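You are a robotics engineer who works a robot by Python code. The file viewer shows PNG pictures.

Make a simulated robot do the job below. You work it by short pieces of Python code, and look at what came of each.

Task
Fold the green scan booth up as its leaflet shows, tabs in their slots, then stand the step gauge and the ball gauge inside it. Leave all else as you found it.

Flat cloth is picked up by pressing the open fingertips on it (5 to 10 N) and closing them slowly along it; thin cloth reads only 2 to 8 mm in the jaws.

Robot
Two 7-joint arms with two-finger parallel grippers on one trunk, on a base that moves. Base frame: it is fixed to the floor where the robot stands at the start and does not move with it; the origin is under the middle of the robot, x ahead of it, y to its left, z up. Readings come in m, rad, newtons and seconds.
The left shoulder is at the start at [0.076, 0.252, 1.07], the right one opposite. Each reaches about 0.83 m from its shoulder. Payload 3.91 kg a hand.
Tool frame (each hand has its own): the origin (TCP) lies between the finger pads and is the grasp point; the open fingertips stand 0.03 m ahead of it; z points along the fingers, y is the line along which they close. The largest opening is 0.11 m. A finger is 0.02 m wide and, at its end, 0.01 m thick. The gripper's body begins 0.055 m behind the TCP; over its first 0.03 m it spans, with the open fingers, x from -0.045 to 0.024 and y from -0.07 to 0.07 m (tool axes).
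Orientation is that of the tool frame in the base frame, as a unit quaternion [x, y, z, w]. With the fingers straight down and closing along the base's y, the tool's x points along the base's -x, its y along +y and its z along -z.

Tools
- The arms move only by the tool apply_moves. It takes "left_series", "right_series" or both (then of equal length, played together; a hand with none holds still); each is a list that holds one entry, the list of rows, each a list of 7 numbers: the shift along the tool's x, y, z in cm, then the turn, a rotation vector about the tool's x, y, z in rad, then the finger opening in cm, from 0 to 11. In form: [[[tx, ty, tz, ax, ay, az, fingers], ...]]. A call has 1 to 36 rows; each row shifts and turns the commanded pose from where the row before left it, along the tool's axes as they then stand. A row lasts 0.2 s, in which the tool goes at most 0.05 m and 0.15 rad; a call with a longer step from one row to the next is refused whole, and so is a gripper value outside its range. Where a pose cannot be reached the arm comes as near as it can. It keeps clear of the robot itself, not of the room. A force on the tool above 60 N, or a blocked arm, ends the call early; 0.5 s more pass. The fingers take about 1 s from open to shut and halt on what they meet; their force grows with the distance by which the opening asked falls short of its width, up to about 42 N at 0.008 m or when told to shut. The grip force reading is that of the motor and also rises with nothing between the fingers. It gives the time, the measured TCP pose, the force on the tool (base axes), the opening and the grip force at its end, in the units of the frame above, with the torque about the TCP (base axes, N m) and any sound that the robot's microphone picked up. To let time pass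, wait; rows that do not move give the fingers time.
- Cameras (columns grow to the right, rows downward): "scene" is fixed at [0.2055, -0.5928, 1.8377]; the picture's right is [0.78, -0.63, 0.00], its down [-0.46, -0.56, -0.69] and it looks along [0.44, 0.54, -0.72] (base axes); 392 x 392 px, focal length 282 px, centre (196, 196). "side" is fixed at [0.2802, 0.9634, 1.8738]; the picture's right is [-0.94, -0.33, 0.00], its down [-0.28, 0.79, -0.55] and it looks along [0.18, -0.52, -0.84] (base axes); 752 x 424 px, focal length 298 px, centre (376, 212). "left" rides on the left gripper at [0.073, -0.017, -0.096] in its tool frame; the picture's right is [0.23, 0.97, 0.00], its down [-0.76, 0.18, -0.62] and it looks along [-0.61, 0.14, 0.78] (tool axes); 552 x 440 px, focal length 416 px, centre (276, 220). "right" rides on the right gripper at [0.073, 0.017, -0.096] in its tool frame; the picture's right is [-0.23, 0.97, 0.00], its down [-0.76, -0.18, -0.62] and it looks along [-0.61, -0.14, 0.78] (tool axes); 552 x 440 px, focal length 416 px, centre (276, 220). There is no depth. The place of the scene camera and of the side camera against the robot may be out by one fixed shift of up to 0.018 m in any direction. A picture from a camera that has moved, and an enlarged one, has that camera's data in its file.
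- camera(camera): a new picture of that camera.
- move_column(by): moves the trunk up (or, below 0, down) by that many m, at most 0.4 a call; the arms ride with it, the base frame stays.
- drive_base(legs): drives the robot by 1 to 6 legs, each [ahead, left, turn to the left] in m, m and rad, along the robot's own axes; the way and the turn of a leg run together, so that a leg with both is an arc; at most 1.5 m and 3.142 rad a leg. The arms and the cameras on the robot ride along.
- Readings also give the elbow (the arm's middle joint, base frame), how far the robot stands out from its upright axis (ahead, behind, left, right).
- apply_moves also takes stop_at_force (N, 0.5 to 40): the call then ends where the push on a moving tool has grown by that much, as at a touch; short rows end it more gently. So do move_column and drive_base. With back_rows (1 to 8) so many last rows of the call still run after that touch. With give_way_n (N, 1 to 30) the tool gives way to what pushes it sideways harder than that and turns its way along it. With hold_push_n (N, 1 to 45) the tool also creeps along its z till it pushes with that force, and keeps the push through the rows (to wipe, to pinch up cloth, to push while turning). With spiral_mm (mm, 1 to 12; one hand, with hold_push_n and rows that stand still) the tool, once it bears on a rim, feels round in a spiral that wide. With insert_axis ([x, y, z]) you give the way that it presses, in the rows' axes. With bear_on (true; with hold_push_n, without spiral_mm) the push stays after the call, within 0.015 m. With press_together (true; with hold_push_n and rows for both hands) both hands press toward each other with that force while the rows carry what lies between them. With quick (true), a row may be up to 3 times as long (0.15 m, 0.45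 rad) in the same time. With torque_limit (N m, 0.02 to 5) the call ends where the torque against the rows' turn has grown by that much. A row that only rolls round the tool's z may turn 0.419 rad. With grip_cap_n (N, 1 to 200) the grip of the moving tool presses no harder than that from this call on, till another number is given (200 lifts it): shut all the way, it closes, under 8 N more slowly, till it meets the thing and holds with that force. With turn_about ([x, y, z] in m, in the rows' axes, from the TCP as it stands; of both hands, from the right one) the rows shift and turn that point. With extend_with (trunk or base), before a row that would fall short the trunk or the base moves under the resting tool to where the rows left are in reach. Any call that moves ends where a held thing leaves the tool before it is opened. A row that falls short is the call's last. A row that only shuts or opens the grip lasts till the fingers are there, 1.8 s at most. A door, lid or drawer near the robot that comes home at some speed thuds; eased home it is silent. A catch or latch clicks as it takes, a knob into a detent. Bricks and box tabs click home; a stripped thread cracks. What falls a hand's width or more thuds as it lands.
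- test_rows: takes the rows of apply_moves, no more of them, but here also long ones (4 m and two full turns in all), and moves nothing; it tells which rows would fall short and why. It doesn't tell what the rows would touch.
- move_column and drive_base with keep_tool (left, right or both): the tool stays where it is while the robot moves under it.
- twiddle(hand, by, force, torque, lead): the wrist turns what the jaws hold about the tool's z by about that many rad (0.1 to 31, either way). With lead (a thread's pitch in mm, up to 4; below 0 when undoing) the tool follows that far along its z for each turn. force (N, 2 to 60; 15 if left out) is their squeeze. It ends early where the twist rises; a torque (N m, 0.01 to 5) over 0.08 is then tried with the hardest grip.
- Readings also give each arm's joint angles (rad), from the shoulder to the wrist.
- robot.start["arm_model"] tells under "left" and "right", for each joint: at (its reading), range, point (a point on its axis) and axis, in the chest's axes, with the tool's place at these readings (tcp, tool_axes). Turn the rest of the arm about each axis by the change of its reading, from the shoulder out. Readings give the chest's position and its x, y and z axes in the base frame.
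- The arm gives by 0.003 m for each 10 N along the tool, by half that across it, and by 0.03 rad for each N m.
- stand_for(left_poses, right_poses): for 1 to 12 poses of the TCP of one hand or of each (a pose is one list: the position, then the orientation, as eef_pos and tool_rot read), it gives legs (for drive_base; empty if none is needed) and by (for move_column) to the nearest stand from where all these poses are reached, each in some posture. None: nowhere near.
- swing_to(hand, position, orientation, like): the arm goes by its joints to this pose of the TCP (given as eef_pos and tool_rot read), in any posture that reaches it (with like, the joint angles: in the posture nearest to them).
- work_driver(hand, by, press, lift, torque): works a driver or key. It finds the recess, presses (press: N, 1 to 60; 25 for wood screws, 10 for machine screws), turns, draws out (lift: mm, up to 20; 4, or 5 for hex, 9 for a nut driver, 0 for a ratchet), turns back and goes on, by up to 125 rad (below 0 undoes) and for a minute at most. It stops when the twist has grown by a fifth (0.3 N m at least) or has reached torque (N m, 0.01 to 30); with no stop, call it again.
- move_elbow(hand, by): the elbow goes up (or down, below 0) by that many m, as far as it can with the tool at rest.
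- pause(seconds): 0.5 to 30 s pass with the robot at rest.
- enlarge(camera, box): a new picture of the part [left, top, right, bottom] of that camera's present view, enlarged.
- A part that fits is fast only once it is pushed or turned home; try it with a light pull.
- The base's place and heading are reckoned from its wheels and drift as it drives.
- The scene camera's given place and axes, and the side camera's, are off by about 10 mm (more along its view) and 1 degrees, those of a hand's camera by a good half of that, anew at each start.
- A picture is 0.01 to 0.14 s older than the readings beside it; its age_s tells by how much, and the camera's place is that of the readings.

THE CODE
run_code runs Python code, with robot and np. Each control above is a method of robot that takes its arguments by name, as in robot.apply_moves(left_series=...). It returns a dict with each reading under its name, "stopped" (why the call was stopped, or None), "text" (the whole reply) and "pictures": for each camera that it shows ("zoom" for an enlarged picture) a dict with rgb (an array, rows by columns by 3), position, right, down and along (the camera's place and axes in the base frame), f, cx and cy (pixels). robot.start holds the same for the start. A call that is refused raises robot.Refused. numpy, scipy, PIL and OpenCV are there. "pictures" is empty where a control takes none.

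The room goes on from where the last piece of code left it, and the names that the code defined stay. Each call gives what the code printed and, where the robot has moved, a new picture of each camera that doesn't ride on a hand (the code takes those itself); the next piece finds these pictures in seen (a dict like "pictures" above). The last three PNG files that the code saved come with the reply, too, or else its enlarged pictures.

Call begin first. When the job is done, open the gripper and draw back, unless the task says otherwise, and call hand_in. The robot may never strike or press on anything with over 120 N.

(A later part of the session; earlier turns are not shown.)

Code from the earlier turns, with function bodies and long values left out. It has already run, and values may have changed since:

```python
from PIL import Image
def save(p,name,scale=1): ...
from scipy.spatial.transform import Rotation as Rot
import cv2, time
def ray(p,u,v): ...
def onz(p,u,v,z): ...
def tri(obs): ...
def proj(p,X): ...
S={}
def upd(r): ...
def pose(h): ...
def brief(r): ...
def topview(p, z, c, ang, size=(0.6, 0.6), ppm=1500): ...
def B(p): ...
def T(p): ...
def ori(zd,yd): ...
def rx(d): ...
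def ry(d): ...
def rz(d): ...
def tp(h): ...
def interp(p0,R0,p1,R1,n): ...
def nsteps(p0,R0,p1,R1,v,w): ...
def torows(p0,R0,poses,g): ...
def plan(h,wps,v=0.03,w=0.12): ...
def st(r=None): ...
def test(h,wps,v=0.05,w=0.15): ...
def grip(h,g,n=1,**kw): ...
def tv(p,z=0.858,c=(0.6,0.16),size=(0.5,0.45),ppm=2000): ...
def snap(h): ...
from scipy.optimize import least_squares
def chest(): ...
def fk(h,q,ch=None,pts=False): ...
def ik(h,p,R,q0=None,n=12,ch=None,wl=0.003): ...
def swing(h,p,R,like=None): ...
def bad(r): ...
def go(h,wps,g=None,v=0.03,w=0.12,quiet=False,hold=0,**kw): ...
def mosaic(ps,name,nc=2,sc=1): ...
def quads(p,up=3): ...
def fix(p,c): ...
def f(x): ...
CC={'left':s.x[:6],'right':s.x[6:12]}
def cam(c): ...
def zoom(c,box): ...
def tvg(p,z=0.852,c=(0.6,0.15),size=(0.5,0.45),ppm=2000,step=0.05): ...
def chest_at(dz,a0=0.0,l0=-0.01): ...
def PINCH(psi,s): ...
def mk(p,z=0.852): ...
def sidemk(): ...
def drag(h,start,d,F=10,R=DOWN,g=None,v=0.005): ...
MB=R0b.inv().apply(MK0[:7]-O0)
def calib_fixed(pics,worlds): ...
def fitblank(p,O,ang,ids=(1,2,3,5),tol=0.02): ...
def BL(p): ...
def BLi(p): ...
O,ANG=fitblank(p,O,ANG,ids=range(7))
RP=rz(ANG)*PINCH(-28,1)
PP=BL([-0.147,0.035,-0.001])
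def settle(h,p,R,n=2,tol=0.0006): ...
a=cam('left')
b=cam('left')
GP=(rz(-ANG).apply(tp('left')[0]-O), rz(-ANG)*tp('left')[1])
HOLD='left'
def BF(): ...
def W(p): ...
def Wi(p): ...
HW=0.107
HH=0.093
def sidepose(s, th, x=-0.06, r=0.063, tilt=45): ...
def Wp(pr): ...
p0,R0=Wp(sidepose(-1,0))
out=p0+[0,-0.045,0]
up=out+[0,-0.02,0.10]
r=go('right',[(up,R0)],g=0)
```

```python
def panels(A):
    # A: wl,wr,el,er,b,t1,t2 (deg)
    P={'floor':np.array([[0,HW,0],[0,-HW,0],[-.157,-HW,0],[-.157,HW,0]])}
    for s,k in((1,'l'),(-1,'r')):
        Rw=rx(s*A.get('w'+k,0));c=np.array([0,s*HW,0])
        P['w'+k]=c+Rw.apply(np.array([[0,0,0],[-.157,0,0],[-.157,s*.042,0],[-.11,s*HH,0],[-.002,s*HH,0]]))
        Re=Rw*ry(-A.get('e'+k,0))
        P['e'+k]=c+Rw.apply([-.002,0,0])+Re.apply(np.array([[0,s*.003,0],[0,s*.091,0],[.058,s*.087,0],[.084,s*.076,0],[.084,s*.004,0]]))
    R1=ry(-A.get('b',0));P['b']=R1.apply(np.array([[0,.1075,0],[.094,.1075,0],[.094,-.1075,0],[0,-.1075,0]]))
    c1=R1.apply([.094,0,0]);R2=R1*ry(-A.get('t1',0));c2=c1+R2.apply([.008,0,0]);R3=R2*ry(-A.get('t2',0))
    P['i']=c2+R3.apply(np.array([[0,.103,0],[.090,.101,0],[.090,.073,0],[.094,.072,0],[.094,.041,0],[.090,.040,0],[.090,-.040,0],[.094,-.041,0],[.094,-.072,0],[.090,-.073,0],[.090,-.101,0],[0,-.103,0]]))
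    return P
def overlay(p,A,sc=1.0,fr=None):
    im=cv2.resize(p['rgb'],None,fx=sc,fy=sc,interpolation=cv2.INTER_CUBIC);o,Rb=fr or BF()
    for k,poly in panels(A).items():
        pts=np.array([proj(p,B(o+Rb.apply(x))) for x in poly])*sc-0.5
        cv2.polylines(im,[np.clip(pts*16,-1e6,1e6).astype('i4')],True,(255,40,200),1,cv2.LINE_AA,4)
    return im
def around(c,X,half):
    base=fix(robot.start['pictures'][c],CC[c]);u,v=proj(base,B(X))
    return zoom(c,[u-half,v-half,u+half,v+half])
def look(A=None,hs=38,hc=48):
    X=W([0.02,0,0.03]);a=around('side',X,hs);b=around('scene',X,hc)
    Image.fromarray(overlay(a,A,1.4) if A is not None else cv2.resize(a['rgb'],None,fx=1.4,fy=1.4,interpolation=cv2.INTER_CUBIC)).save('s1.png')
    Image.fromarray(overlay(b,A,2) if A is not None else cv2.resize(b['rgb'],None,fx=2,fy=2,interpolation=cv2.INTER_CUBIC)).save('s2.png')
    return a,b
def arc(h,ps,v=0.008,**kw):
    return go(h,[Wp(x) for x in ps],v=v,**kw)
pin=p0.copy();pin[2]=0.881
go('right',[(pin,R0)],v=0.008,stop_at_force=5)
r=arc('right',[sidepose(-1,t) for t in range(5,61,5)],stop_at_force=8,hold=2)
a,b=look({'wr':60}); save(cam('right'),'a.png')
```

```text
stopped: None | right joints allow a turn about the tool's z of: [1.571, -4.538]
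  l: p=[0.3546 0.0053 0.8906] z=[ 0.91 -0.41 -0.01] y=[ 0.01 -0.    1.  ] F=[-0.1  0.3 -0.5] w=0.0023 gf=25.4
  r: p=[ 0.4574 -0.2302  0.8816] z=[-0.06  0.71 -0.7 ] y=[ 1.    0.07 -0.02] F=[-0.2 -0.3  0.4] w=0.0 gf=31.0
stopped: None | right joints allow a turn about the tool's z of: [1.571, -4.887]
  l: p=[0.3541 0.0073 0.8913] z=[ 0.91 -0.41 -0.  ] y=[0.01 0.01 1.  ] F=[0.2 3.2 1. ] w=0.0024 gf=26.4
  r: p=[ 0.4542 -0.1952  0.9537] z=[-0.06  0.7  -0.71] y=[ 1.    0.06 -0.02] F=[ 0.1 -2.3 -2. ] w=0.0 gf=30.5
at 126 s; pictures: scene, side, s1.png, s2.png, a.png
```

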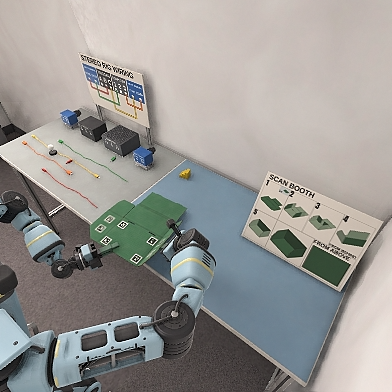

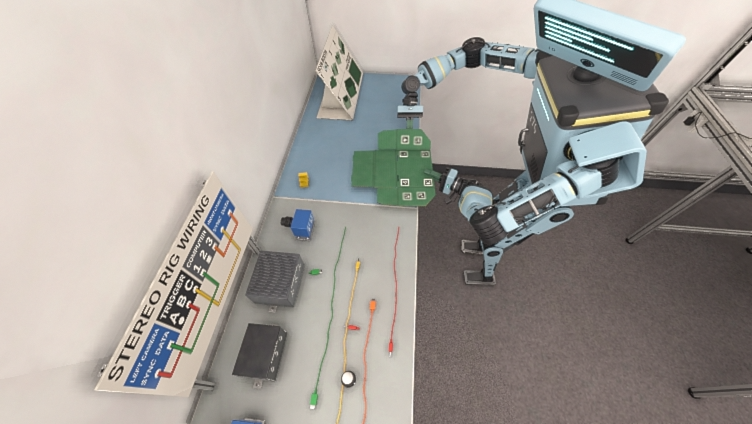

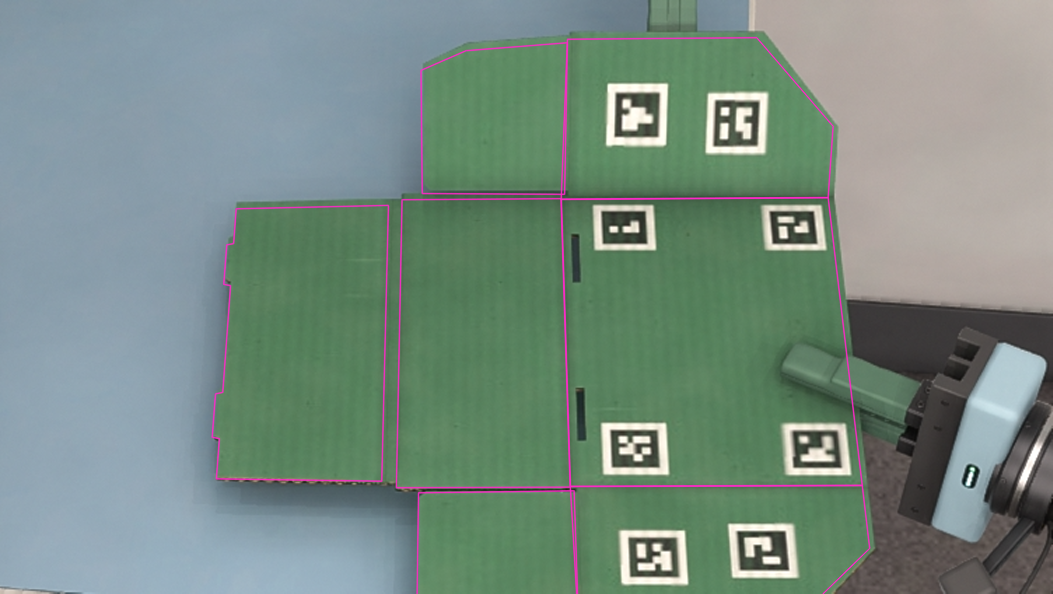

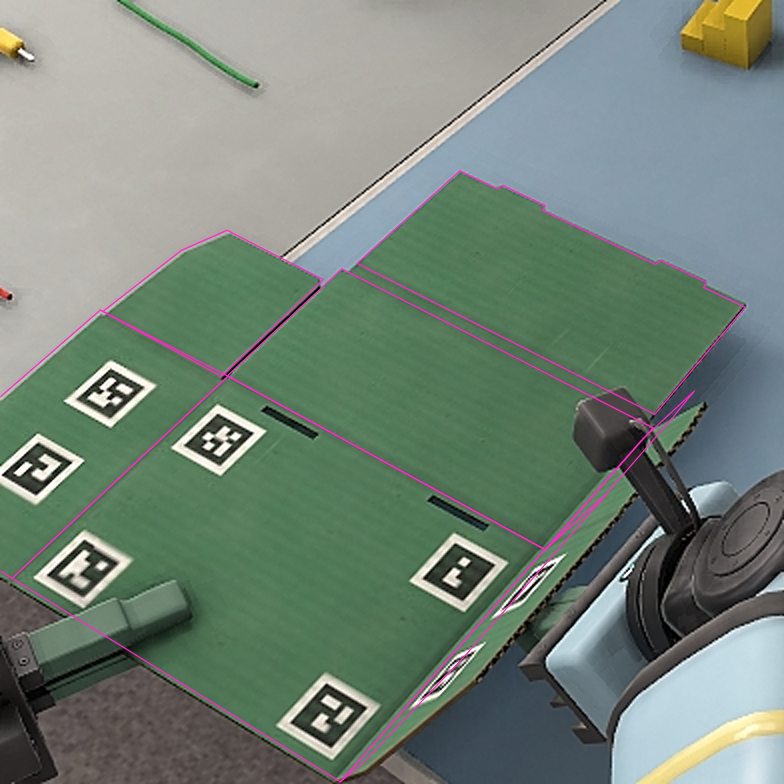

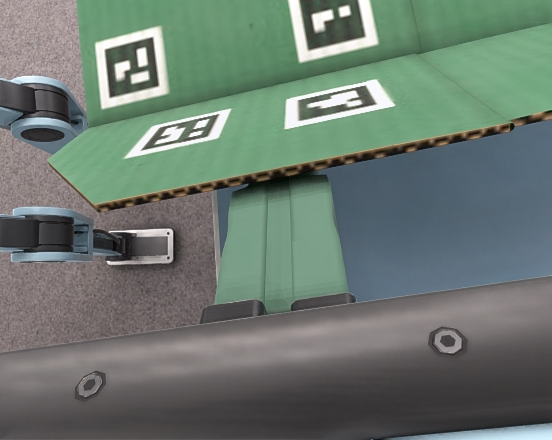

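```python
MB=np.vstack([MB[:7],[[-0.0975,0.1495,0]]])
CO=np.array([[1,1,0],[1,-1,0],[-1,-1,0],[-1,1,0]])*0.0176
def mkpts(i,A):
    P=np.vstack([MB[i],MB[i]+CO]);s=np.sign(MB[i][1])
    if abs(MB[i][1])>HW:
        c=np.array([0,s*HW,0]);P=c+rx(s*A['wl' if s>0 else 'wr']).apply(P-c)
    return P
def fitall(pics,A,fr=None,tol=0.016,prior=1.0):
    o,Rb=fr or BF();ob=[]
    for p in pics:
        for ce,q in quads(p):
            best=None
            for i in range(8):
                for da in ([0] if abs(MB[i][1])<HW else range(-40,41,5)):
                    k='wl' if MB[i][1]>0 else 'wr';AA=dict(A);AA[k]=A[k]+da
                    X=B(o+Rb.apply(mkpts(i,AA)));uv=np.array([proj(p,x) for x in X]);sc=np.linalg.norm(X[0]-p['position'])/p['f']
                    D=np.linalg.norm(uv[1:,None]-q[None],axis=2);e=D.min(1).mean()*sc+abs(da)*5e-5
                    if len(set(D.argmin(1)))<4:
                        D=np.linalg.norm((uv[1:]-uv[0])[:,None]-(q-ce)[None],axis=2)
                    if best is None or e<best[0]: best=(e,i,q[np.linalg.norm((uv[1:]-uv[0])[:,None]-(q-ce)[None],axis=2).argmin(1)],sc)
            if best[0]<tol: ob.append((p,best[1],np.vstack([ce,best[2]]),best[3]))
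    def f(x):
        R=Rb*Rot.from_rotvec(x[3:6]);AA=dict(wl=x[6],wr=x[7])
        r=[((np.array([proj(p,y) for y in B(o+x[:3]+R.apply(mkpts(i,AA)))])-uv)*sc/0.0007).ravel() for p,i,uv,sc in ob]
        return np.concatenate(r+[prior*x[:3]/0.002,prior*x[3:6]/0.01,(x[6:]-[A['wl'],A['wr']])/50])
    s=least_squares(f,np.r_[np.zeros(6),A['wl'],A['wr']],loss='soft_l1')
    print('ids',[i for _,i,_,_ in ob],'dpos',s.x[:3].round(4),'drot',np.degrees(s.x[3:6]).round(1),'wl,wr',s.x[6:].round(1),'rms',np.std(s.fun).round(2))
    return (o+s.x[:3],Rb*Rot.from_rotvec(s.x[3:6])),s.x[6],s.x[7]
fitall([a,b,cam('right')],dict(wl=0,wr=56))
r=arc('right',[sidepose(-1,t) for t in range(65,106,5)],stop_at_force=8,hold=3)
a,b=look(); fitall([a,b],dict(wl=0,wr=100))
r=arc('right',[sidepose(-1,t) for t in range(100,46,-5)]+[(sidepose(-1,50)[0]+[0,-0.03,0],sidepose(-1,50)[1])],hold=3)
a,b=look(); fitall([a,b],dict(wl=0,wr=70));save(cam('right'),'a.png')
```

```text
ids [0, 7, 3, 1, 5, 2, 4, 6, 5, 2, 3, 1, 0, 4, 6, 5] dpos [-0.0024  0.0004  0.0015] drot [-1.  -0.1  0. ] wl,wr [ 0.3 52.8] rms 1.24
stopped: None | right joints allow a turn about the tool's z of: [1.396, -4.887]
  l: p=[0.3537 0.0074 0.8898] z=[ 0.91 -0.41 -0.01] y=[ 0.01 -0.    1.  ] F=[ 1.   1.6 -0.7] w=0.0024 gf=26.2
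  r: p=[ 0.4523 -0.1412  0.9654] z=[-0.06  0.7  -0.71] y=[ 1.    0.06 -0.02] F=[-0.1 -1.5 -0.7] w=0.0 gf=30.4
ids [0, 7, 1, 3, 6, 3, 1, 0] dpos [-0.0026 -0.0006  0.0016] drot [-0.4 -0.1 -0.2] wl,wr [  0.  106.6] rms 0.85
stopped: None | right joints allow a turn about the tool's z of: [1.571, -4.712]
  l: p=[0.353  0.0065 0.8901] z=[ 0.91 -0.42 -0.01] y=[ 0.01 -0.01  1.  ] F=[-0.2  0.7 -0.1] w=0.0023 gf=26.3
  r: p=[ 0.4596 -0.2282  0.9455] z=[-0.06  0.7  -0.71] y=[ 1.    0.07 -0.02] F=[-0.5 -0.1  0.8] w=0.0 gf=30.6
ids [0, 7, 3, 1, 5, 2, 4, 6, 5, 2, 3, 1, 0] dpos [-0.0019  0.0001  0.0019] drot [-0.1 -0.3 -0.1] wl,wr [ 0.3 71.3] rms 0.89
at 133 s; pictures: scene, side, s1.png, s2.png, a.png
```

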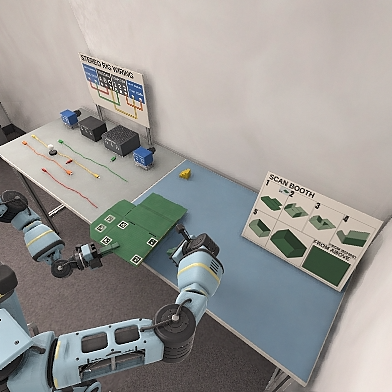

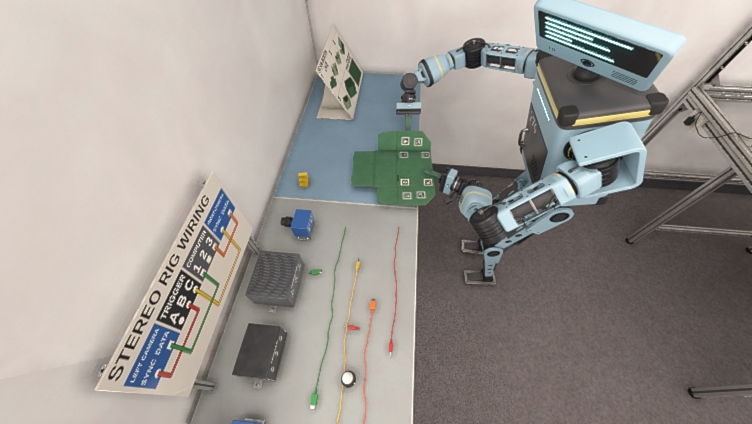

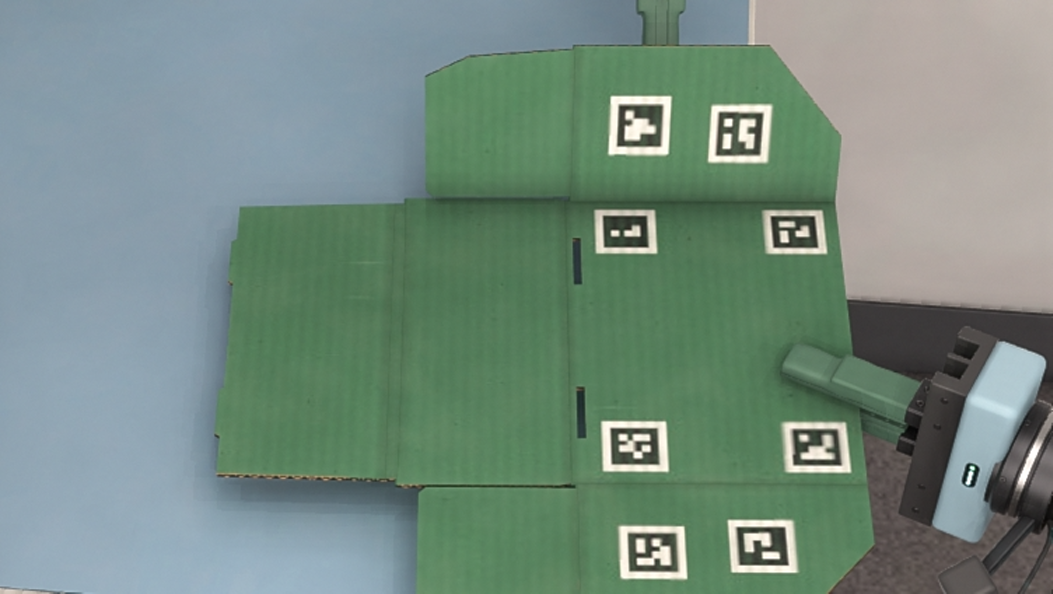

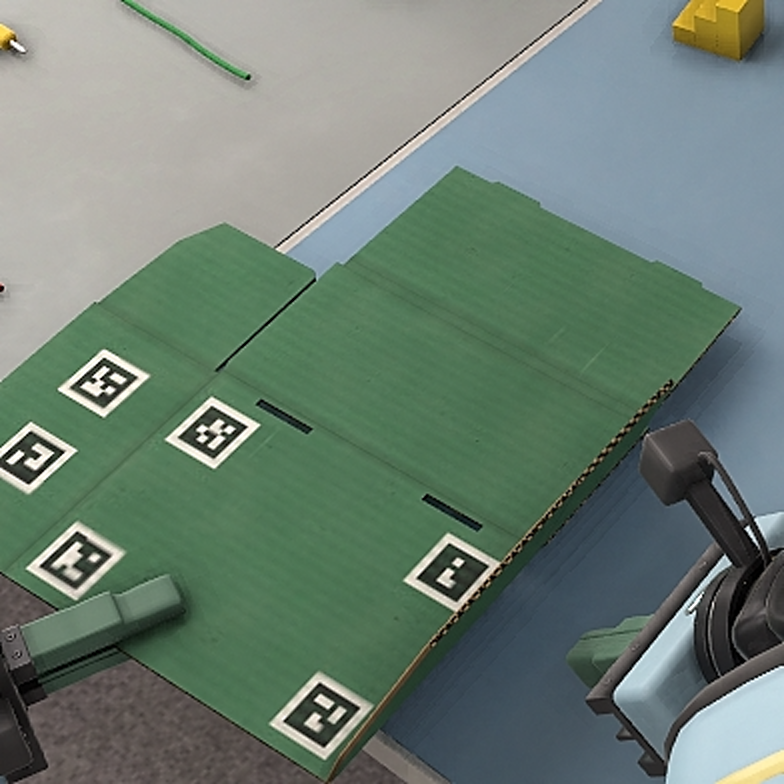

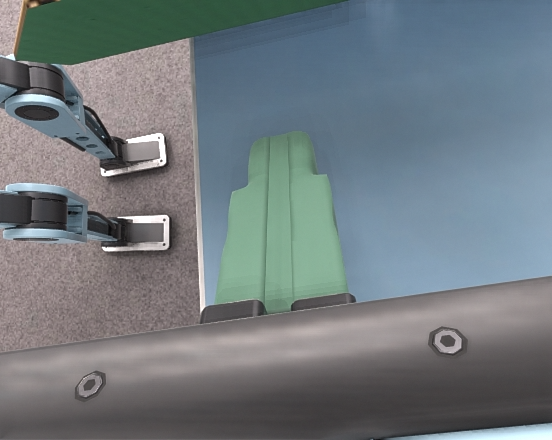

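```python
upd(robot.pause(seconds=10))
a,b=look(); fitall([a,b],dict(wl=0,wr=70))
r=arc('right',[sidepose(-1,t) for t in range(60,121,5)]+[sidepose(-1,122)],stop_at_force=8,hold=3)
a,b=look(); fitall([a,b],dict(wl=0,wr=122))
r=arc('right',[sidepose(-1,t) for t in range(115,66,-5)]+[(sidepose(-1,70)[0]+[0,-0.03,0],sidepose(-1,50)[1])],hold=3)
a,b=look(); fitall([a,b],dict(wl=0,wr=88))
```

```text
ids [0, 7, 3, 1, 5, 2, 4, 6, 5, 2, 3, 1, 0] dpos [-0.002   0.0002  0.0019] drot [-0.1 -0.3 -0.1] wl,wr [ 0.3 71.3] rms 0.89
stopped: None | right joints allow a turn about the tool's z of: [1.396, -5.061]
  l: p=[0.3541 0.0067 0.8902] z=[ 0.91 -0.41 -0.01] y=[ 0.01 -0.    1.  ] F=[-0.8  2.5 -0.7] w=0.0024 gf=25.5
  r: p=[ 0.4502 -0.1288  0.9569] z=[-0.06  0.72 -0.69] y=[ 1.    0.06 -0.02] F=[ 0.1 -2.4  0.8] w=0.0 gf=30.8
ids [0, 7, 3, 1, 3, 1, 0] dpos [-0.0034  0.0005  0.0008] drot [ 0.  -0.1 -0.2] wl,wr [  0. 122.] rms 0.82
stopped: None | right joints allow a turn about the tool's z of: [1.571, -4.887]
  l: p=[0.3533 0.0054 0.8908] z=[ 0.91 -0.41 -0.01] y=[ 0.01 -0.01  1.  ] F=[-0.4  0.3 -0.6] w=0.0023 gf=25.7
  r: p=[ 0.4565 -0.2089  0.957 ] z=[-0.06  0.71 -0.7 ] y=[ 1.    0.06 -0.02] F=[-0.6  1.1  0. ] w=0.0 gf=31.2
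ids [0, 7, 3, 1, 4, 6, 3, 1, 0] dpos [-0.0023  0.0009  0.0005] drot [ 0.2 -0.2 -0.2] wl,wr [-0.1 81.7] rms 0.8
at 152 s; pictures: scene, side, s1.png, s2.png
```

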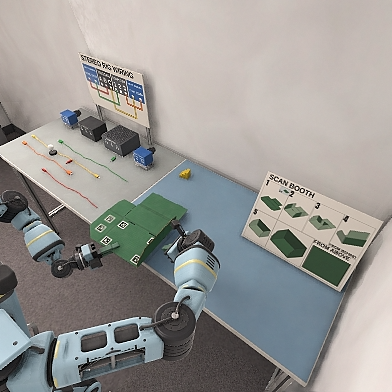

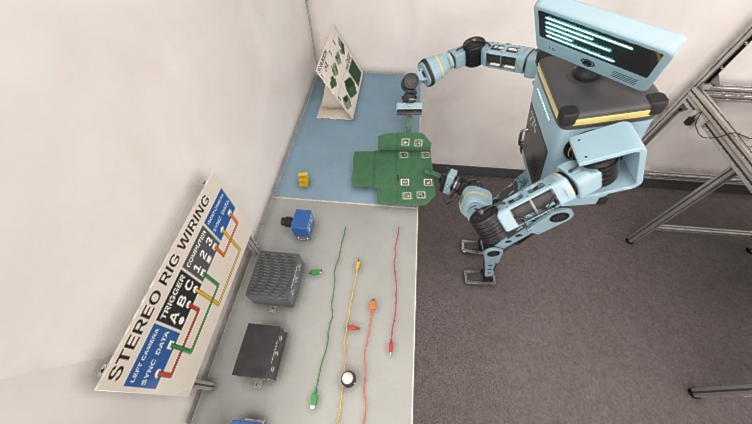

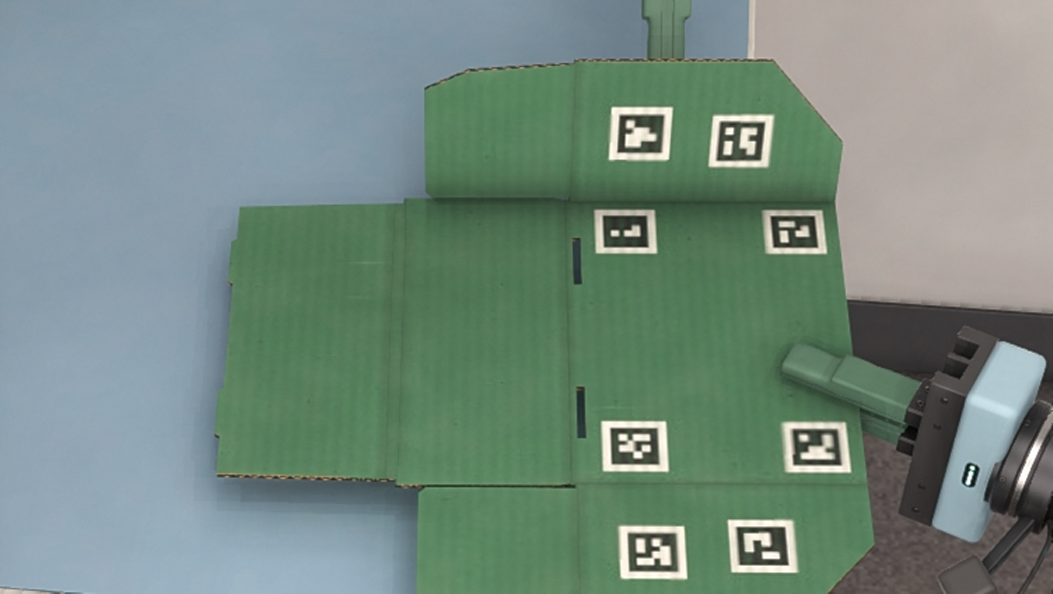

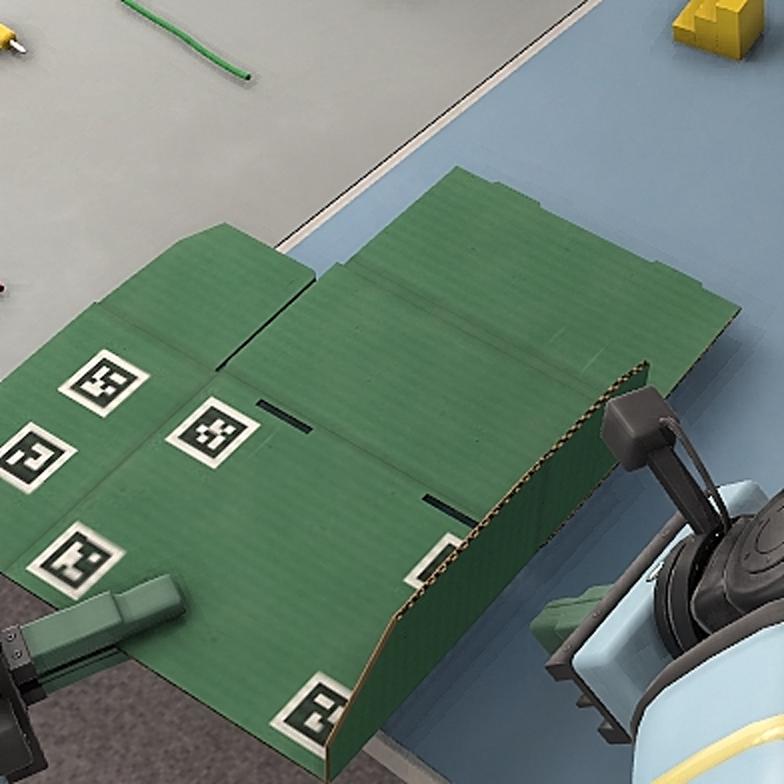

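```python
r=arc('right',[sidepose(-1,t) for t in range(75,131,5)]+[sidepose(-1,133)],stop_at_force=8,hold=3)
r=arc('right',[sidepose(-1,t) for t in range(125,76,-5)]+[(sidepose(-1,80)[0]+[0,-0.03,0],sidepose(-1,50)[1])],hold=3)
a,b=look(); fitall([a,b],dict(wl=0,wr=88))
```

```text
stopped: None | right joints allow a turn about the tool's z of: [1.396, -5.061]
  l: p=[0.3529 0.006  0.8905] z=[ 0.91 -0.41 -0.02] y=[ 0.01 -0.01  1.  ] F=[-0.3  2.3 -2.4] w=0.0024 gf=26.0
  r: p=[ 0.4489 -0.1204  0.9498] z=[-0.06  0.72 -0.69] y=[ 1.    0.07 -0.02] F=[ 0.9 -2.4  1.3] w=0.0 gf=30.7
stopped: None | right joints allow a turn about the tool's z of: [1.396, -4.887]
  l: p=[0.3535 0.0055 0.8908] z=[ 0.91 -0.41 -0.01] y=[ 0.01 -0.    1.  ] F=[-0.2  0.1 -0.6] w=0.0023 gf=26.5
  r: p=[ 0.4556 -0.2017  0.9606] z=[-0.06  0.71 -0.7 ] y=[ 1.    0.07 -0.02] F=[-0.2  0.8  0.1] w=0.0 gf=31.6
ids [0, 7, 3, 1, 4, 6, 3, 1, 0] dpos [-0.0023  0.0009  0.0009] drot [ 0.2 -0.4 -0.2] wl,wr [-0.  91.7] rms 0.82
at 160 s; pictures: scene, side, s1.png, s2.png
```

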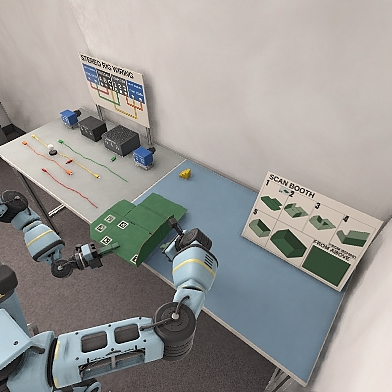

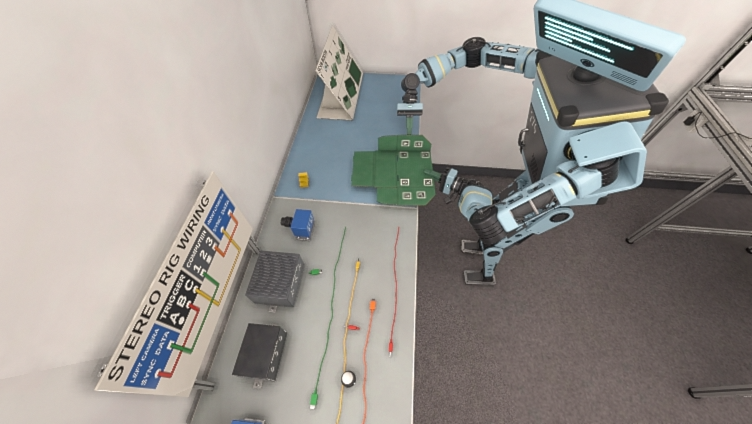

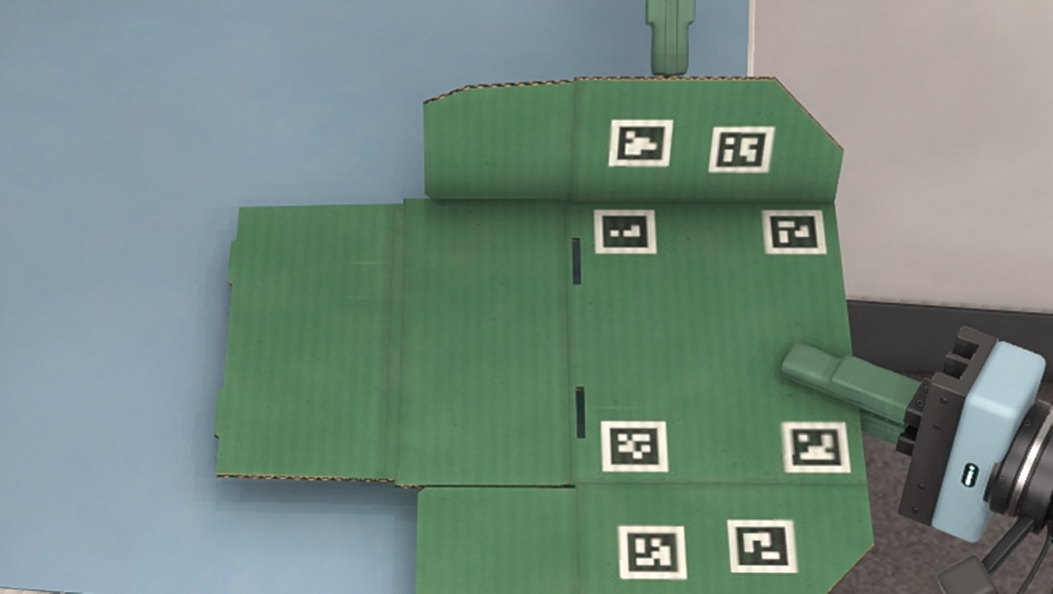

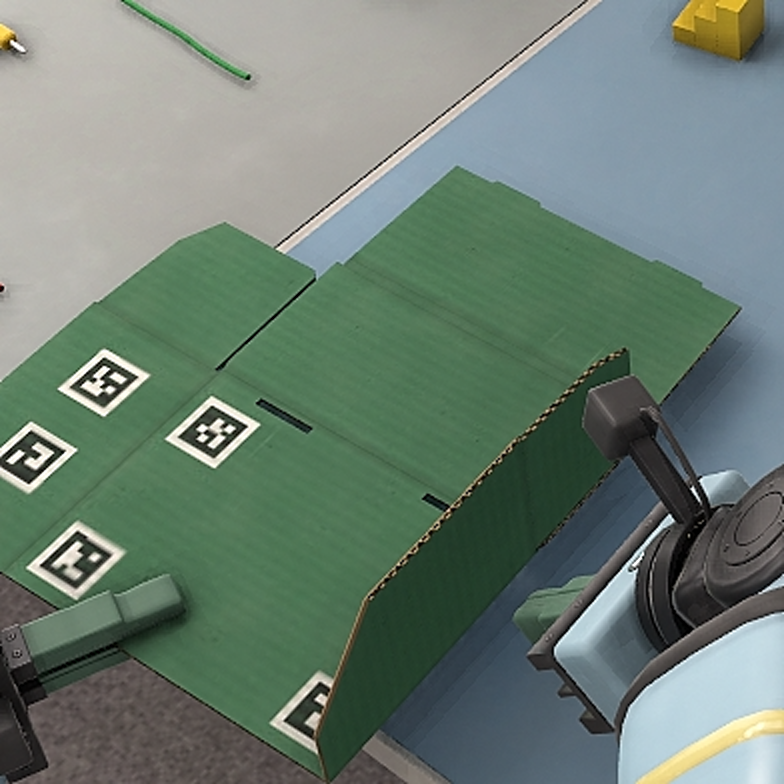

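```python
p,R=tp('right')
go('right',[(p+[0,-0.05,0.02],R),(p+[-0.10,-0.12,0.08],R)],quiet=True)
go('left',[(PP,RP)],v=0.008,quiet=True); settle('left',PP,RP)
FR=BF()
grip('left',4,3)
go('left',[(PP-RP.apply([0,0,0.07]),RP)],v=0.015)
BF0=BF
def BF():
    if HOLD is None: return FR
    return BF0()
HOLD=None
a,b=look(); FR,_,_=fitall([a,b],dict(wl=0,wr=90)); print(FR[0],FR[1].as_euler('xyz',degrees=True))
pl,Rl=Wp(sidepose(1,0)); upL=pl+[-0.02,0.06,0.16]; print(upL)
mid=np.array([0.30,0.20,0.97])
test('left',[(mid,RP),(upL,Rl)])
RPr=FR[1]*PINCH(28,-1); PPr=W([-0.147,-0.03,0]); PPr[2]=0.8515; prer=PPr-RPr.apply([0,0,0.07])
test('right',[(prer+[0,-0.13,0.11],RPr),(prer+[0,-0.03,0],RPr)])
```

```text
stopped: None | left joints allow a turn about the tool's z of: [3.665, -2.618]
  l: p=[0.2902 0.0344 0.852 ] z=[ 0.91 -0.42 -0.  ] y=[-0.   -0.01  1.  ] F=[-0.2  0.6  0.6] w=0.04 gf=0.0
  r: p=[ 0.3541 -0.3234  1.039 ] z=[-0.06  0.71 -0.7 ] y=[ 1.    0.06 -0.02] F=[-0.1  0.3  0. ] w=0.0 gf=31.0
ids [0, 7, 3, 1, 4, 6, 3, 1, 0] dpos [-0.0021  0.0001  0.0019] drot [ 0.2 -0.6 -0.1] wl,wr [ 0.1 91.5] rms 0.8
[ 0.4999 -0.0195  0.8513] [0.4507 0.1823 3.7538]
[0.4065 0.2433 1.003 ]
every row is in reach
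every row is in reach
at 167 s; pictures: scene, side, s1.png, s2.png
```

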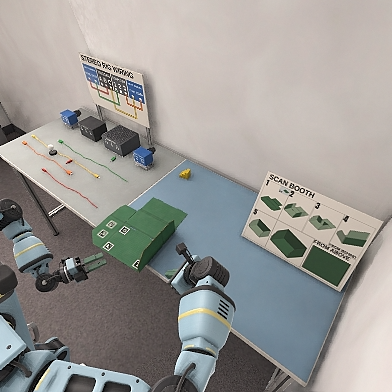

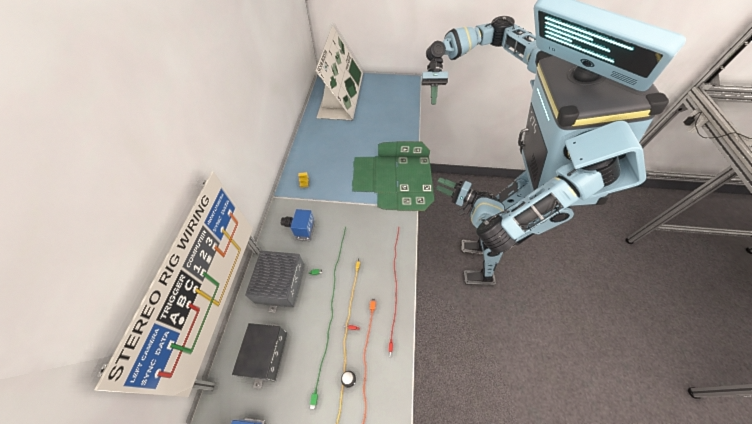

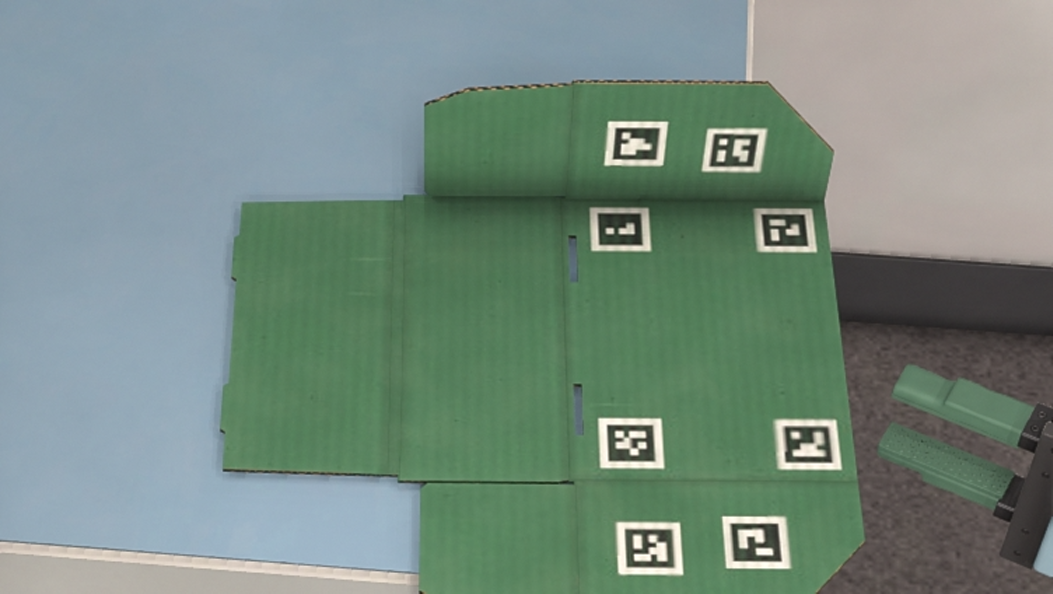

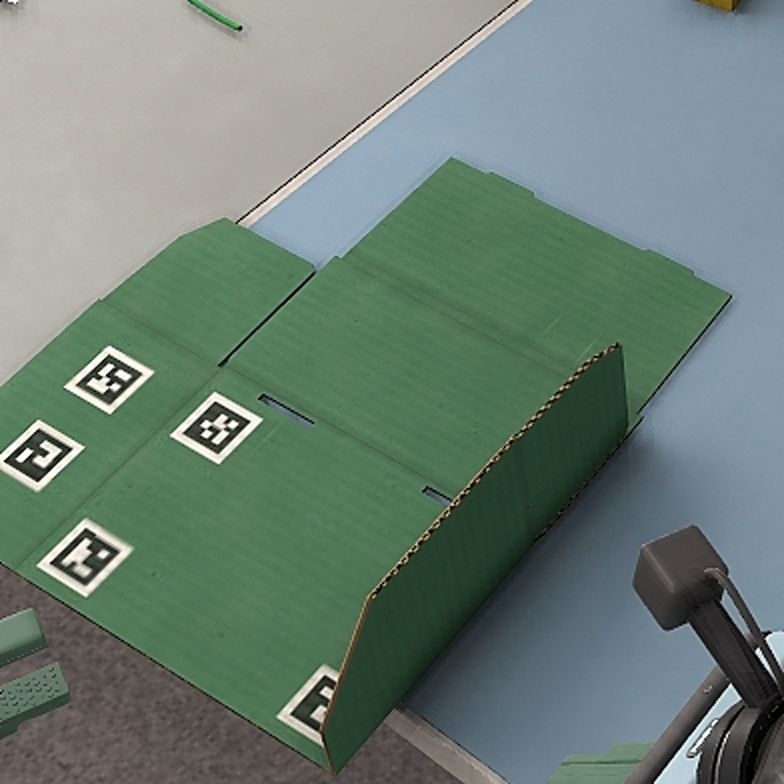

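```python
for c in('side','scene'):
    p=robot.start['pictures'][c];Rc=np.c_[p['right'],p['down'],p['along']]
    CC[c]=CC[c].copy();CC[c][:3]+=Rc.T@B([0.0028,-0.0003,0])
FR=(np.array([0.5028,-0.0198,0.852]),rz(3.72))
r=go('left',[(mid,RP),(upL,Rl)],g=0); print(S['left_joint angles'])
RPr=FR[1]*PINCH(28,-1); PPr=W([-0.147,-0.02,0]); PPr[2]=0.8515; prer=PPr-RPr.apply([0,0,0.07])
r=go('right',[(prer+[0,-0.13,0.11],RPr)],g=4); print(S['right_joint angles'])
if not bad(r): r=go('right',[(prer+[0,-0.03,0],RPr),(prer,RPr)],v=0.02,stop_at_force=8); print(S['right_joint angles'])
save(cam('right'),'a.png'); save(zoom('side',[350,110,480,230]),'b.png')
```

```text
stopped: None | left joints allow a turn about the tool's z of: [1.92, -4.014]
  l: p=[0.4075 0.2445 1.0003] z=[ 0.04 -0.7  -0.71] y=[-1.   -0.06  0.  ] F=[ 0.3  0.1 -0.2] w=0.0001 gf=4.0
  r: p=[ 0.3539 -0.322   1.0395] z=[-0.06  0.71 -0.7 ] y=[ 1.    0.07 -0.02] F=[0.6 0.8 0. ] w=0.0 gf=30.6
[0.942, 0.787, -0.492, 1.588, -1.48, 1.508, -1.04]
stopped: None | right joints allow a turn about the tool's z of: [0.524, -6.283]
  l: p=[0.4074 0.2444 1.0005] z=[ 0.05 -0.71 -0.71] y=[-1.   -0.07  0.  ] F=[-0.1 -0.5  0.1] w=0.0001 gf=3.9
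  r: p=[ 0.3    -0.2151  0.9624] z=[0.85 0.52 0.  ] y=[ 0.  0. -1.] F=[-0.7 -1.3 -0.9] w=0.04 gf=0.1
[-0.103, 0.7, -0.274, 2.225, 2.789, 0.058, 2.433]
stopped: None | right joints allow a turn about the tool's z of: [1.047, -2.269]
  l: p=[0.4074 0.2444 1.0004] z=[ 0.05 -0.71 -0.71] y=[-1.   -0.07  0.  ] F=[-0.6 -0.1 -0.3] w=0.0001 gf=3.5
  r: p=[ 0.2968 -0.086   0.8517] z=[0.85 0.52 0.  ] y=[ 0.  0. -1.] F=[ 0.2  0.  -0.5] w=0.04 gf=0.1
[-0.054, 0.204, -0.435, 1.847, 2.498, -0.119, 2.262]
at 186 s; pictures: scene, side, a.png, b.png
```

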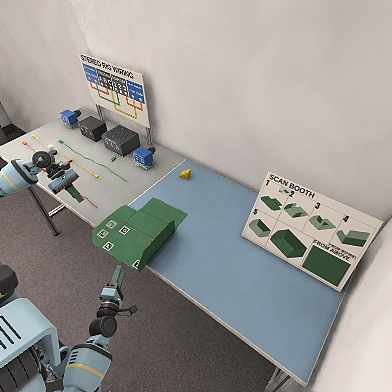

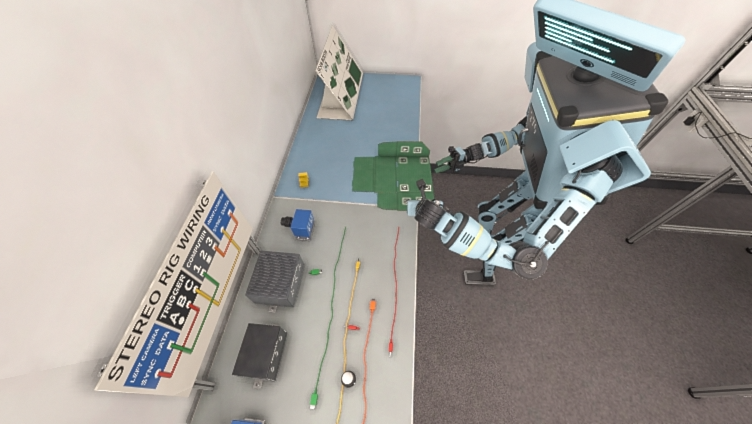

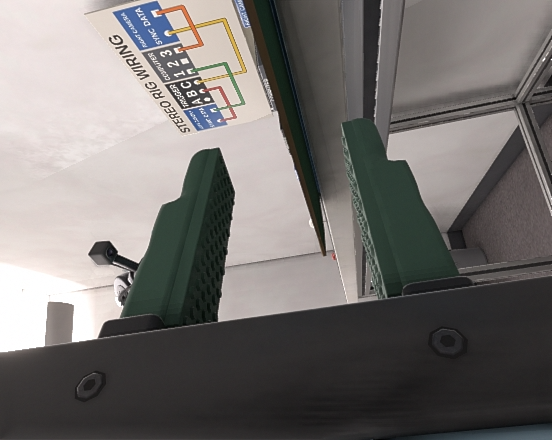

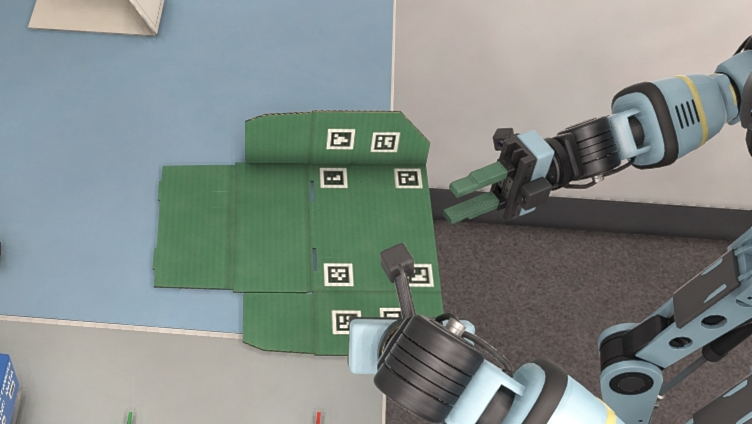

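```python
r=upd(robot.move_elbow(hand='right',by=0.05)); st(r); print(S['right_joint angles'],T(S['right_elbow']))
test('right',[(PPr,RPr),(PPr+[0,0,0.05],RPr)])
```

```text
stopped: None | right hand out of reach, approached as far as the arm can: row 1
  l: p=[0.4075 0.2444 1.0004] z=[ 0.05 -0.71 -0.71] y=[-1.   -0.07  0.  ] F=[ 0.2  0.  -0.1] w=0.0001 gf=3.8
  r: p=[ 0.2968 -0.086   0.8517] z=[0.85 0.52 0.  ] y=[ 0.  0. -1.] F=[ 0.   0.  -1.1] w=0.04 gf=0.1
[-0.052, 0.204, -0.435, 1.845, 2.498, -0.119, 2.262] [-0.1371 -0.3224  0.9114]
every row is in reach
at 187 s; pictures: scene, side
```

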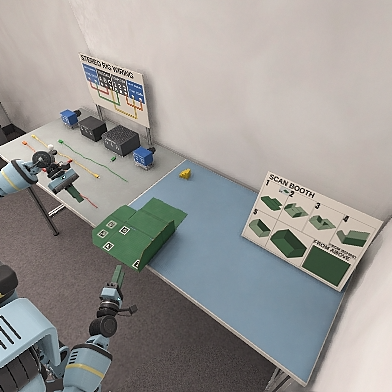

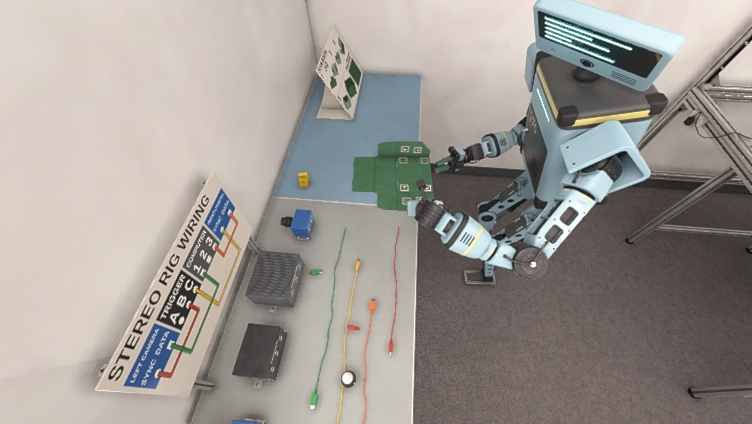

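```python
pb=np.array([0.25,-0.20,0.87])
go('right',[(pb,RPr)])
m,q,e=ik('right',pb,RPr,q0=[0.5,0.4,-1.15,1.67,-1.38,-0.67,0.25])[0]; print(m,q,e)
swing('right',pb,RPr,q)
r=go('right',[(prer,RPr)],v=0.02,stop_at_force=8); print(S['right_joint angles'])
```

```text
stopped: None | right joints allow a turn about the tool's z of: [0.873, -4.189]
  l: p=[0.4075 0.2444 1.0006] z=[ 0.05 -0.71 -0.71] y=[-1.   -0.07  0.  ] F=[ 0.1 -0.6  0.5] w=0.0001 gf=4.0
  r: p=[ 0.2499 -0.1978  0.8689] z=[ 0.85  0.53 -0.  ] y=[-0. -0. -1.] F=[-0.6 -0.1  0.2] w=0.04 gf=0.0
0.48668691083358206 [ 0.3374  1.0117 -1.1831  2.0266 -1.704  -0.7258  0.7286] 5.812699052978757e-06
stopped: None | 
  l: p=[0.4073 0.2441 1.0006] z=[ 0.05 -0.71 -0.71] y=[-1.   -0.07  0.  ] F=[-0.2  0.1  0.3] w=0.0001 gf=3.8
  r: p=[ 0.2494 -0.2007  0.869 ] z=[ 0.85  0.52 -0.  ] y=[-0.  0. -1.] F=[-0.1  0.3 -0.4] w=0.04 gf=0.1
[0.295, 1.002, -1.134, 2.023, -1.724, -0.702, 0.74]
stopped: None | right joints allow a turn about the tool's z of: [2.443, -3.491]
  l: p=[0.4073 0.2441 1.0006] z=[ 0.05 -0.71 -0.71] y=[-1.   -0.07  0.  ] F=[-0.5 -0.8 -0.3] w=0.0001 gf=3.9
  r: p=[ 0.2992 -0.0849  0.8524] z=[ 0.85  0.52 -0.  ] y=[-0.  0. -1.] F=[0.4 0.2 0.1] w=0.04 gf=0.0
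[0.405, 0.628, -1.133, 1.847, -1.527, -0.583, 0.426]
at 201 s; pictures: scene, side
```

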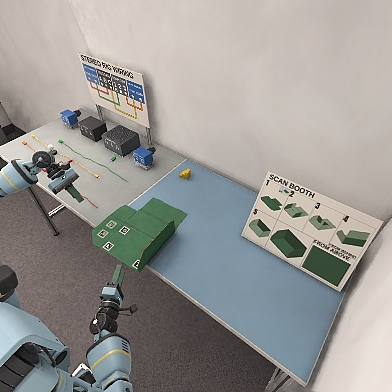

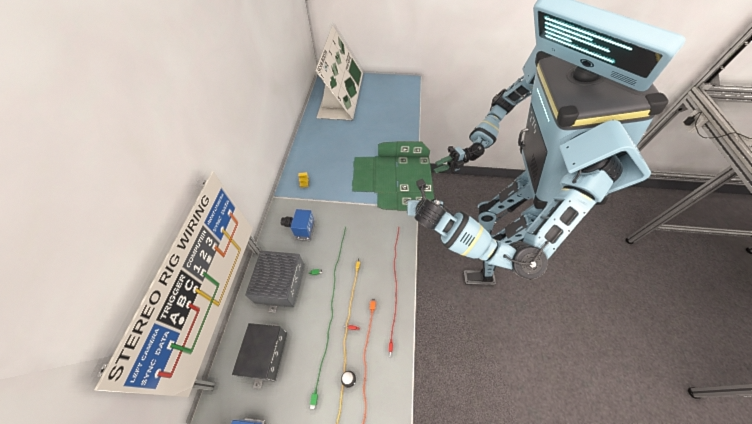

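```python
r=go('right',[(PPr,RPr)],v=0.01,stop_at_force=5); settle('right',PPr,RPr)
grip('right',1.0,2); r=grip('right',0,3,grip_cap_n=35); st(r)
GP=(FR[1].inv().apply(tp('right')[0]-FR[0]), FR[1].inv()*RPr); HOLD='right'; print(GP[0])
PAir=PPr+[0,-0.02,0.045]
go('right',[(PPr+[0,0,0.01],RPr),(PAir,RPr)],v=0.008)
pl,Rl=Wp(sidepose(1,0)); outL=pl+[0,0.045,0]; outL[2]=max(outL[2],0.884); print(pl,outL)
go('left',[(outL+[0,0.015,0.09],Rl)],quiet=True)
go('left',[(outL,Rl)],v=0.015,stop_at_force=5)
a,b=look(dict(wl=0,wr=91)); fr,_,_=fitall([a,b],dict(wl=0,wr=90)); save(cam('left'),'a.png')
```

```text
stopped: None | right joints allow a turn about the tool's z of: [2.618, -3.491]
  l: p=[0.4073 0.2442 1.0005] z=[ 0.05 -0.71 -0.71] y=[-1.   -0.07  0.  ] F=[-0.8 -0.5 -0.3] w=0.0001 gf=3.9
  r: p=[ 0.3578 -0.048   0.8536] z=[0.85 0.53 0.  ] y=[ 0. -0. -1.] F=[-0.8 -0.  -0.2] w=0.04 gf=0.0
stopped: None | right joints allow a turn about the tool's z of: [2.618, -3.491]
  l: p=[0.4072 0.2441 1.0005] z=[ 0.05 -0.71 -0.71] y=[-1.   -0.07  0.  ] F=[-0.4 -0.   0.1] w=0.0001 gf=3.7
  r: p=[ 0.3585 -0.0512  0.8507] z=[ 0.85  0.53 -0.  ] y=[ 0. -0. -1.] F=[-0.3 -0.1  2.2] w=0.0022 gf=38.4
[-0.146  -0.022  -0.0013]
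stopped: None | right joints allow a turn about the tool's z of: [5.76, -3.491]
  l: p=[0.4074 0.2441 1.0005] z=[ 0.05 -0.71 -0.71] y=[-1.   -0.07  0.  ] F=[ 0.3  0.  -0.6] w=0.0001 gf=4.3
  r: p=[ 0.356  -0.0694  0.896 ] z=[0.85 0.53 0.  ] y=[ 0.  0. -1.] F=[-0.   0.3 -0.2] w=0.0022 gf=38.9
[0.4269 0.1647 0.8874] [0.4269 0.2097 0.8874]
stopped: None | left joints allow a turn about the tool's z of: [1.745, -4.189]
  l: p=[0.4267 0.2111 0.8856] z=[ 0.05 -0.7  -0.71] y=[-1.   -0.07 -0.  ] F=[ 0.4  0.  -0.1] w=0.0001 gf=3.8
  r: p=[ 0.3559 -0.0693  0.8959] z=[0.85 0.53 0.  ] y=[ 0.  0. -1.] F=[ 0.3  0.  -0.5] w=0.0022 gf=38.8
ids [7, 3, 1, 4, 6, 3, 1, 0] dpos [ 0.0003 -0.0005 -0.0005] drot [ 0.5 -0.   0. ] wl,wr [ 0.3 91.8] rms 0.82
at 214 s; pictures: scene, side, s1.png, s2.png, a.png
```

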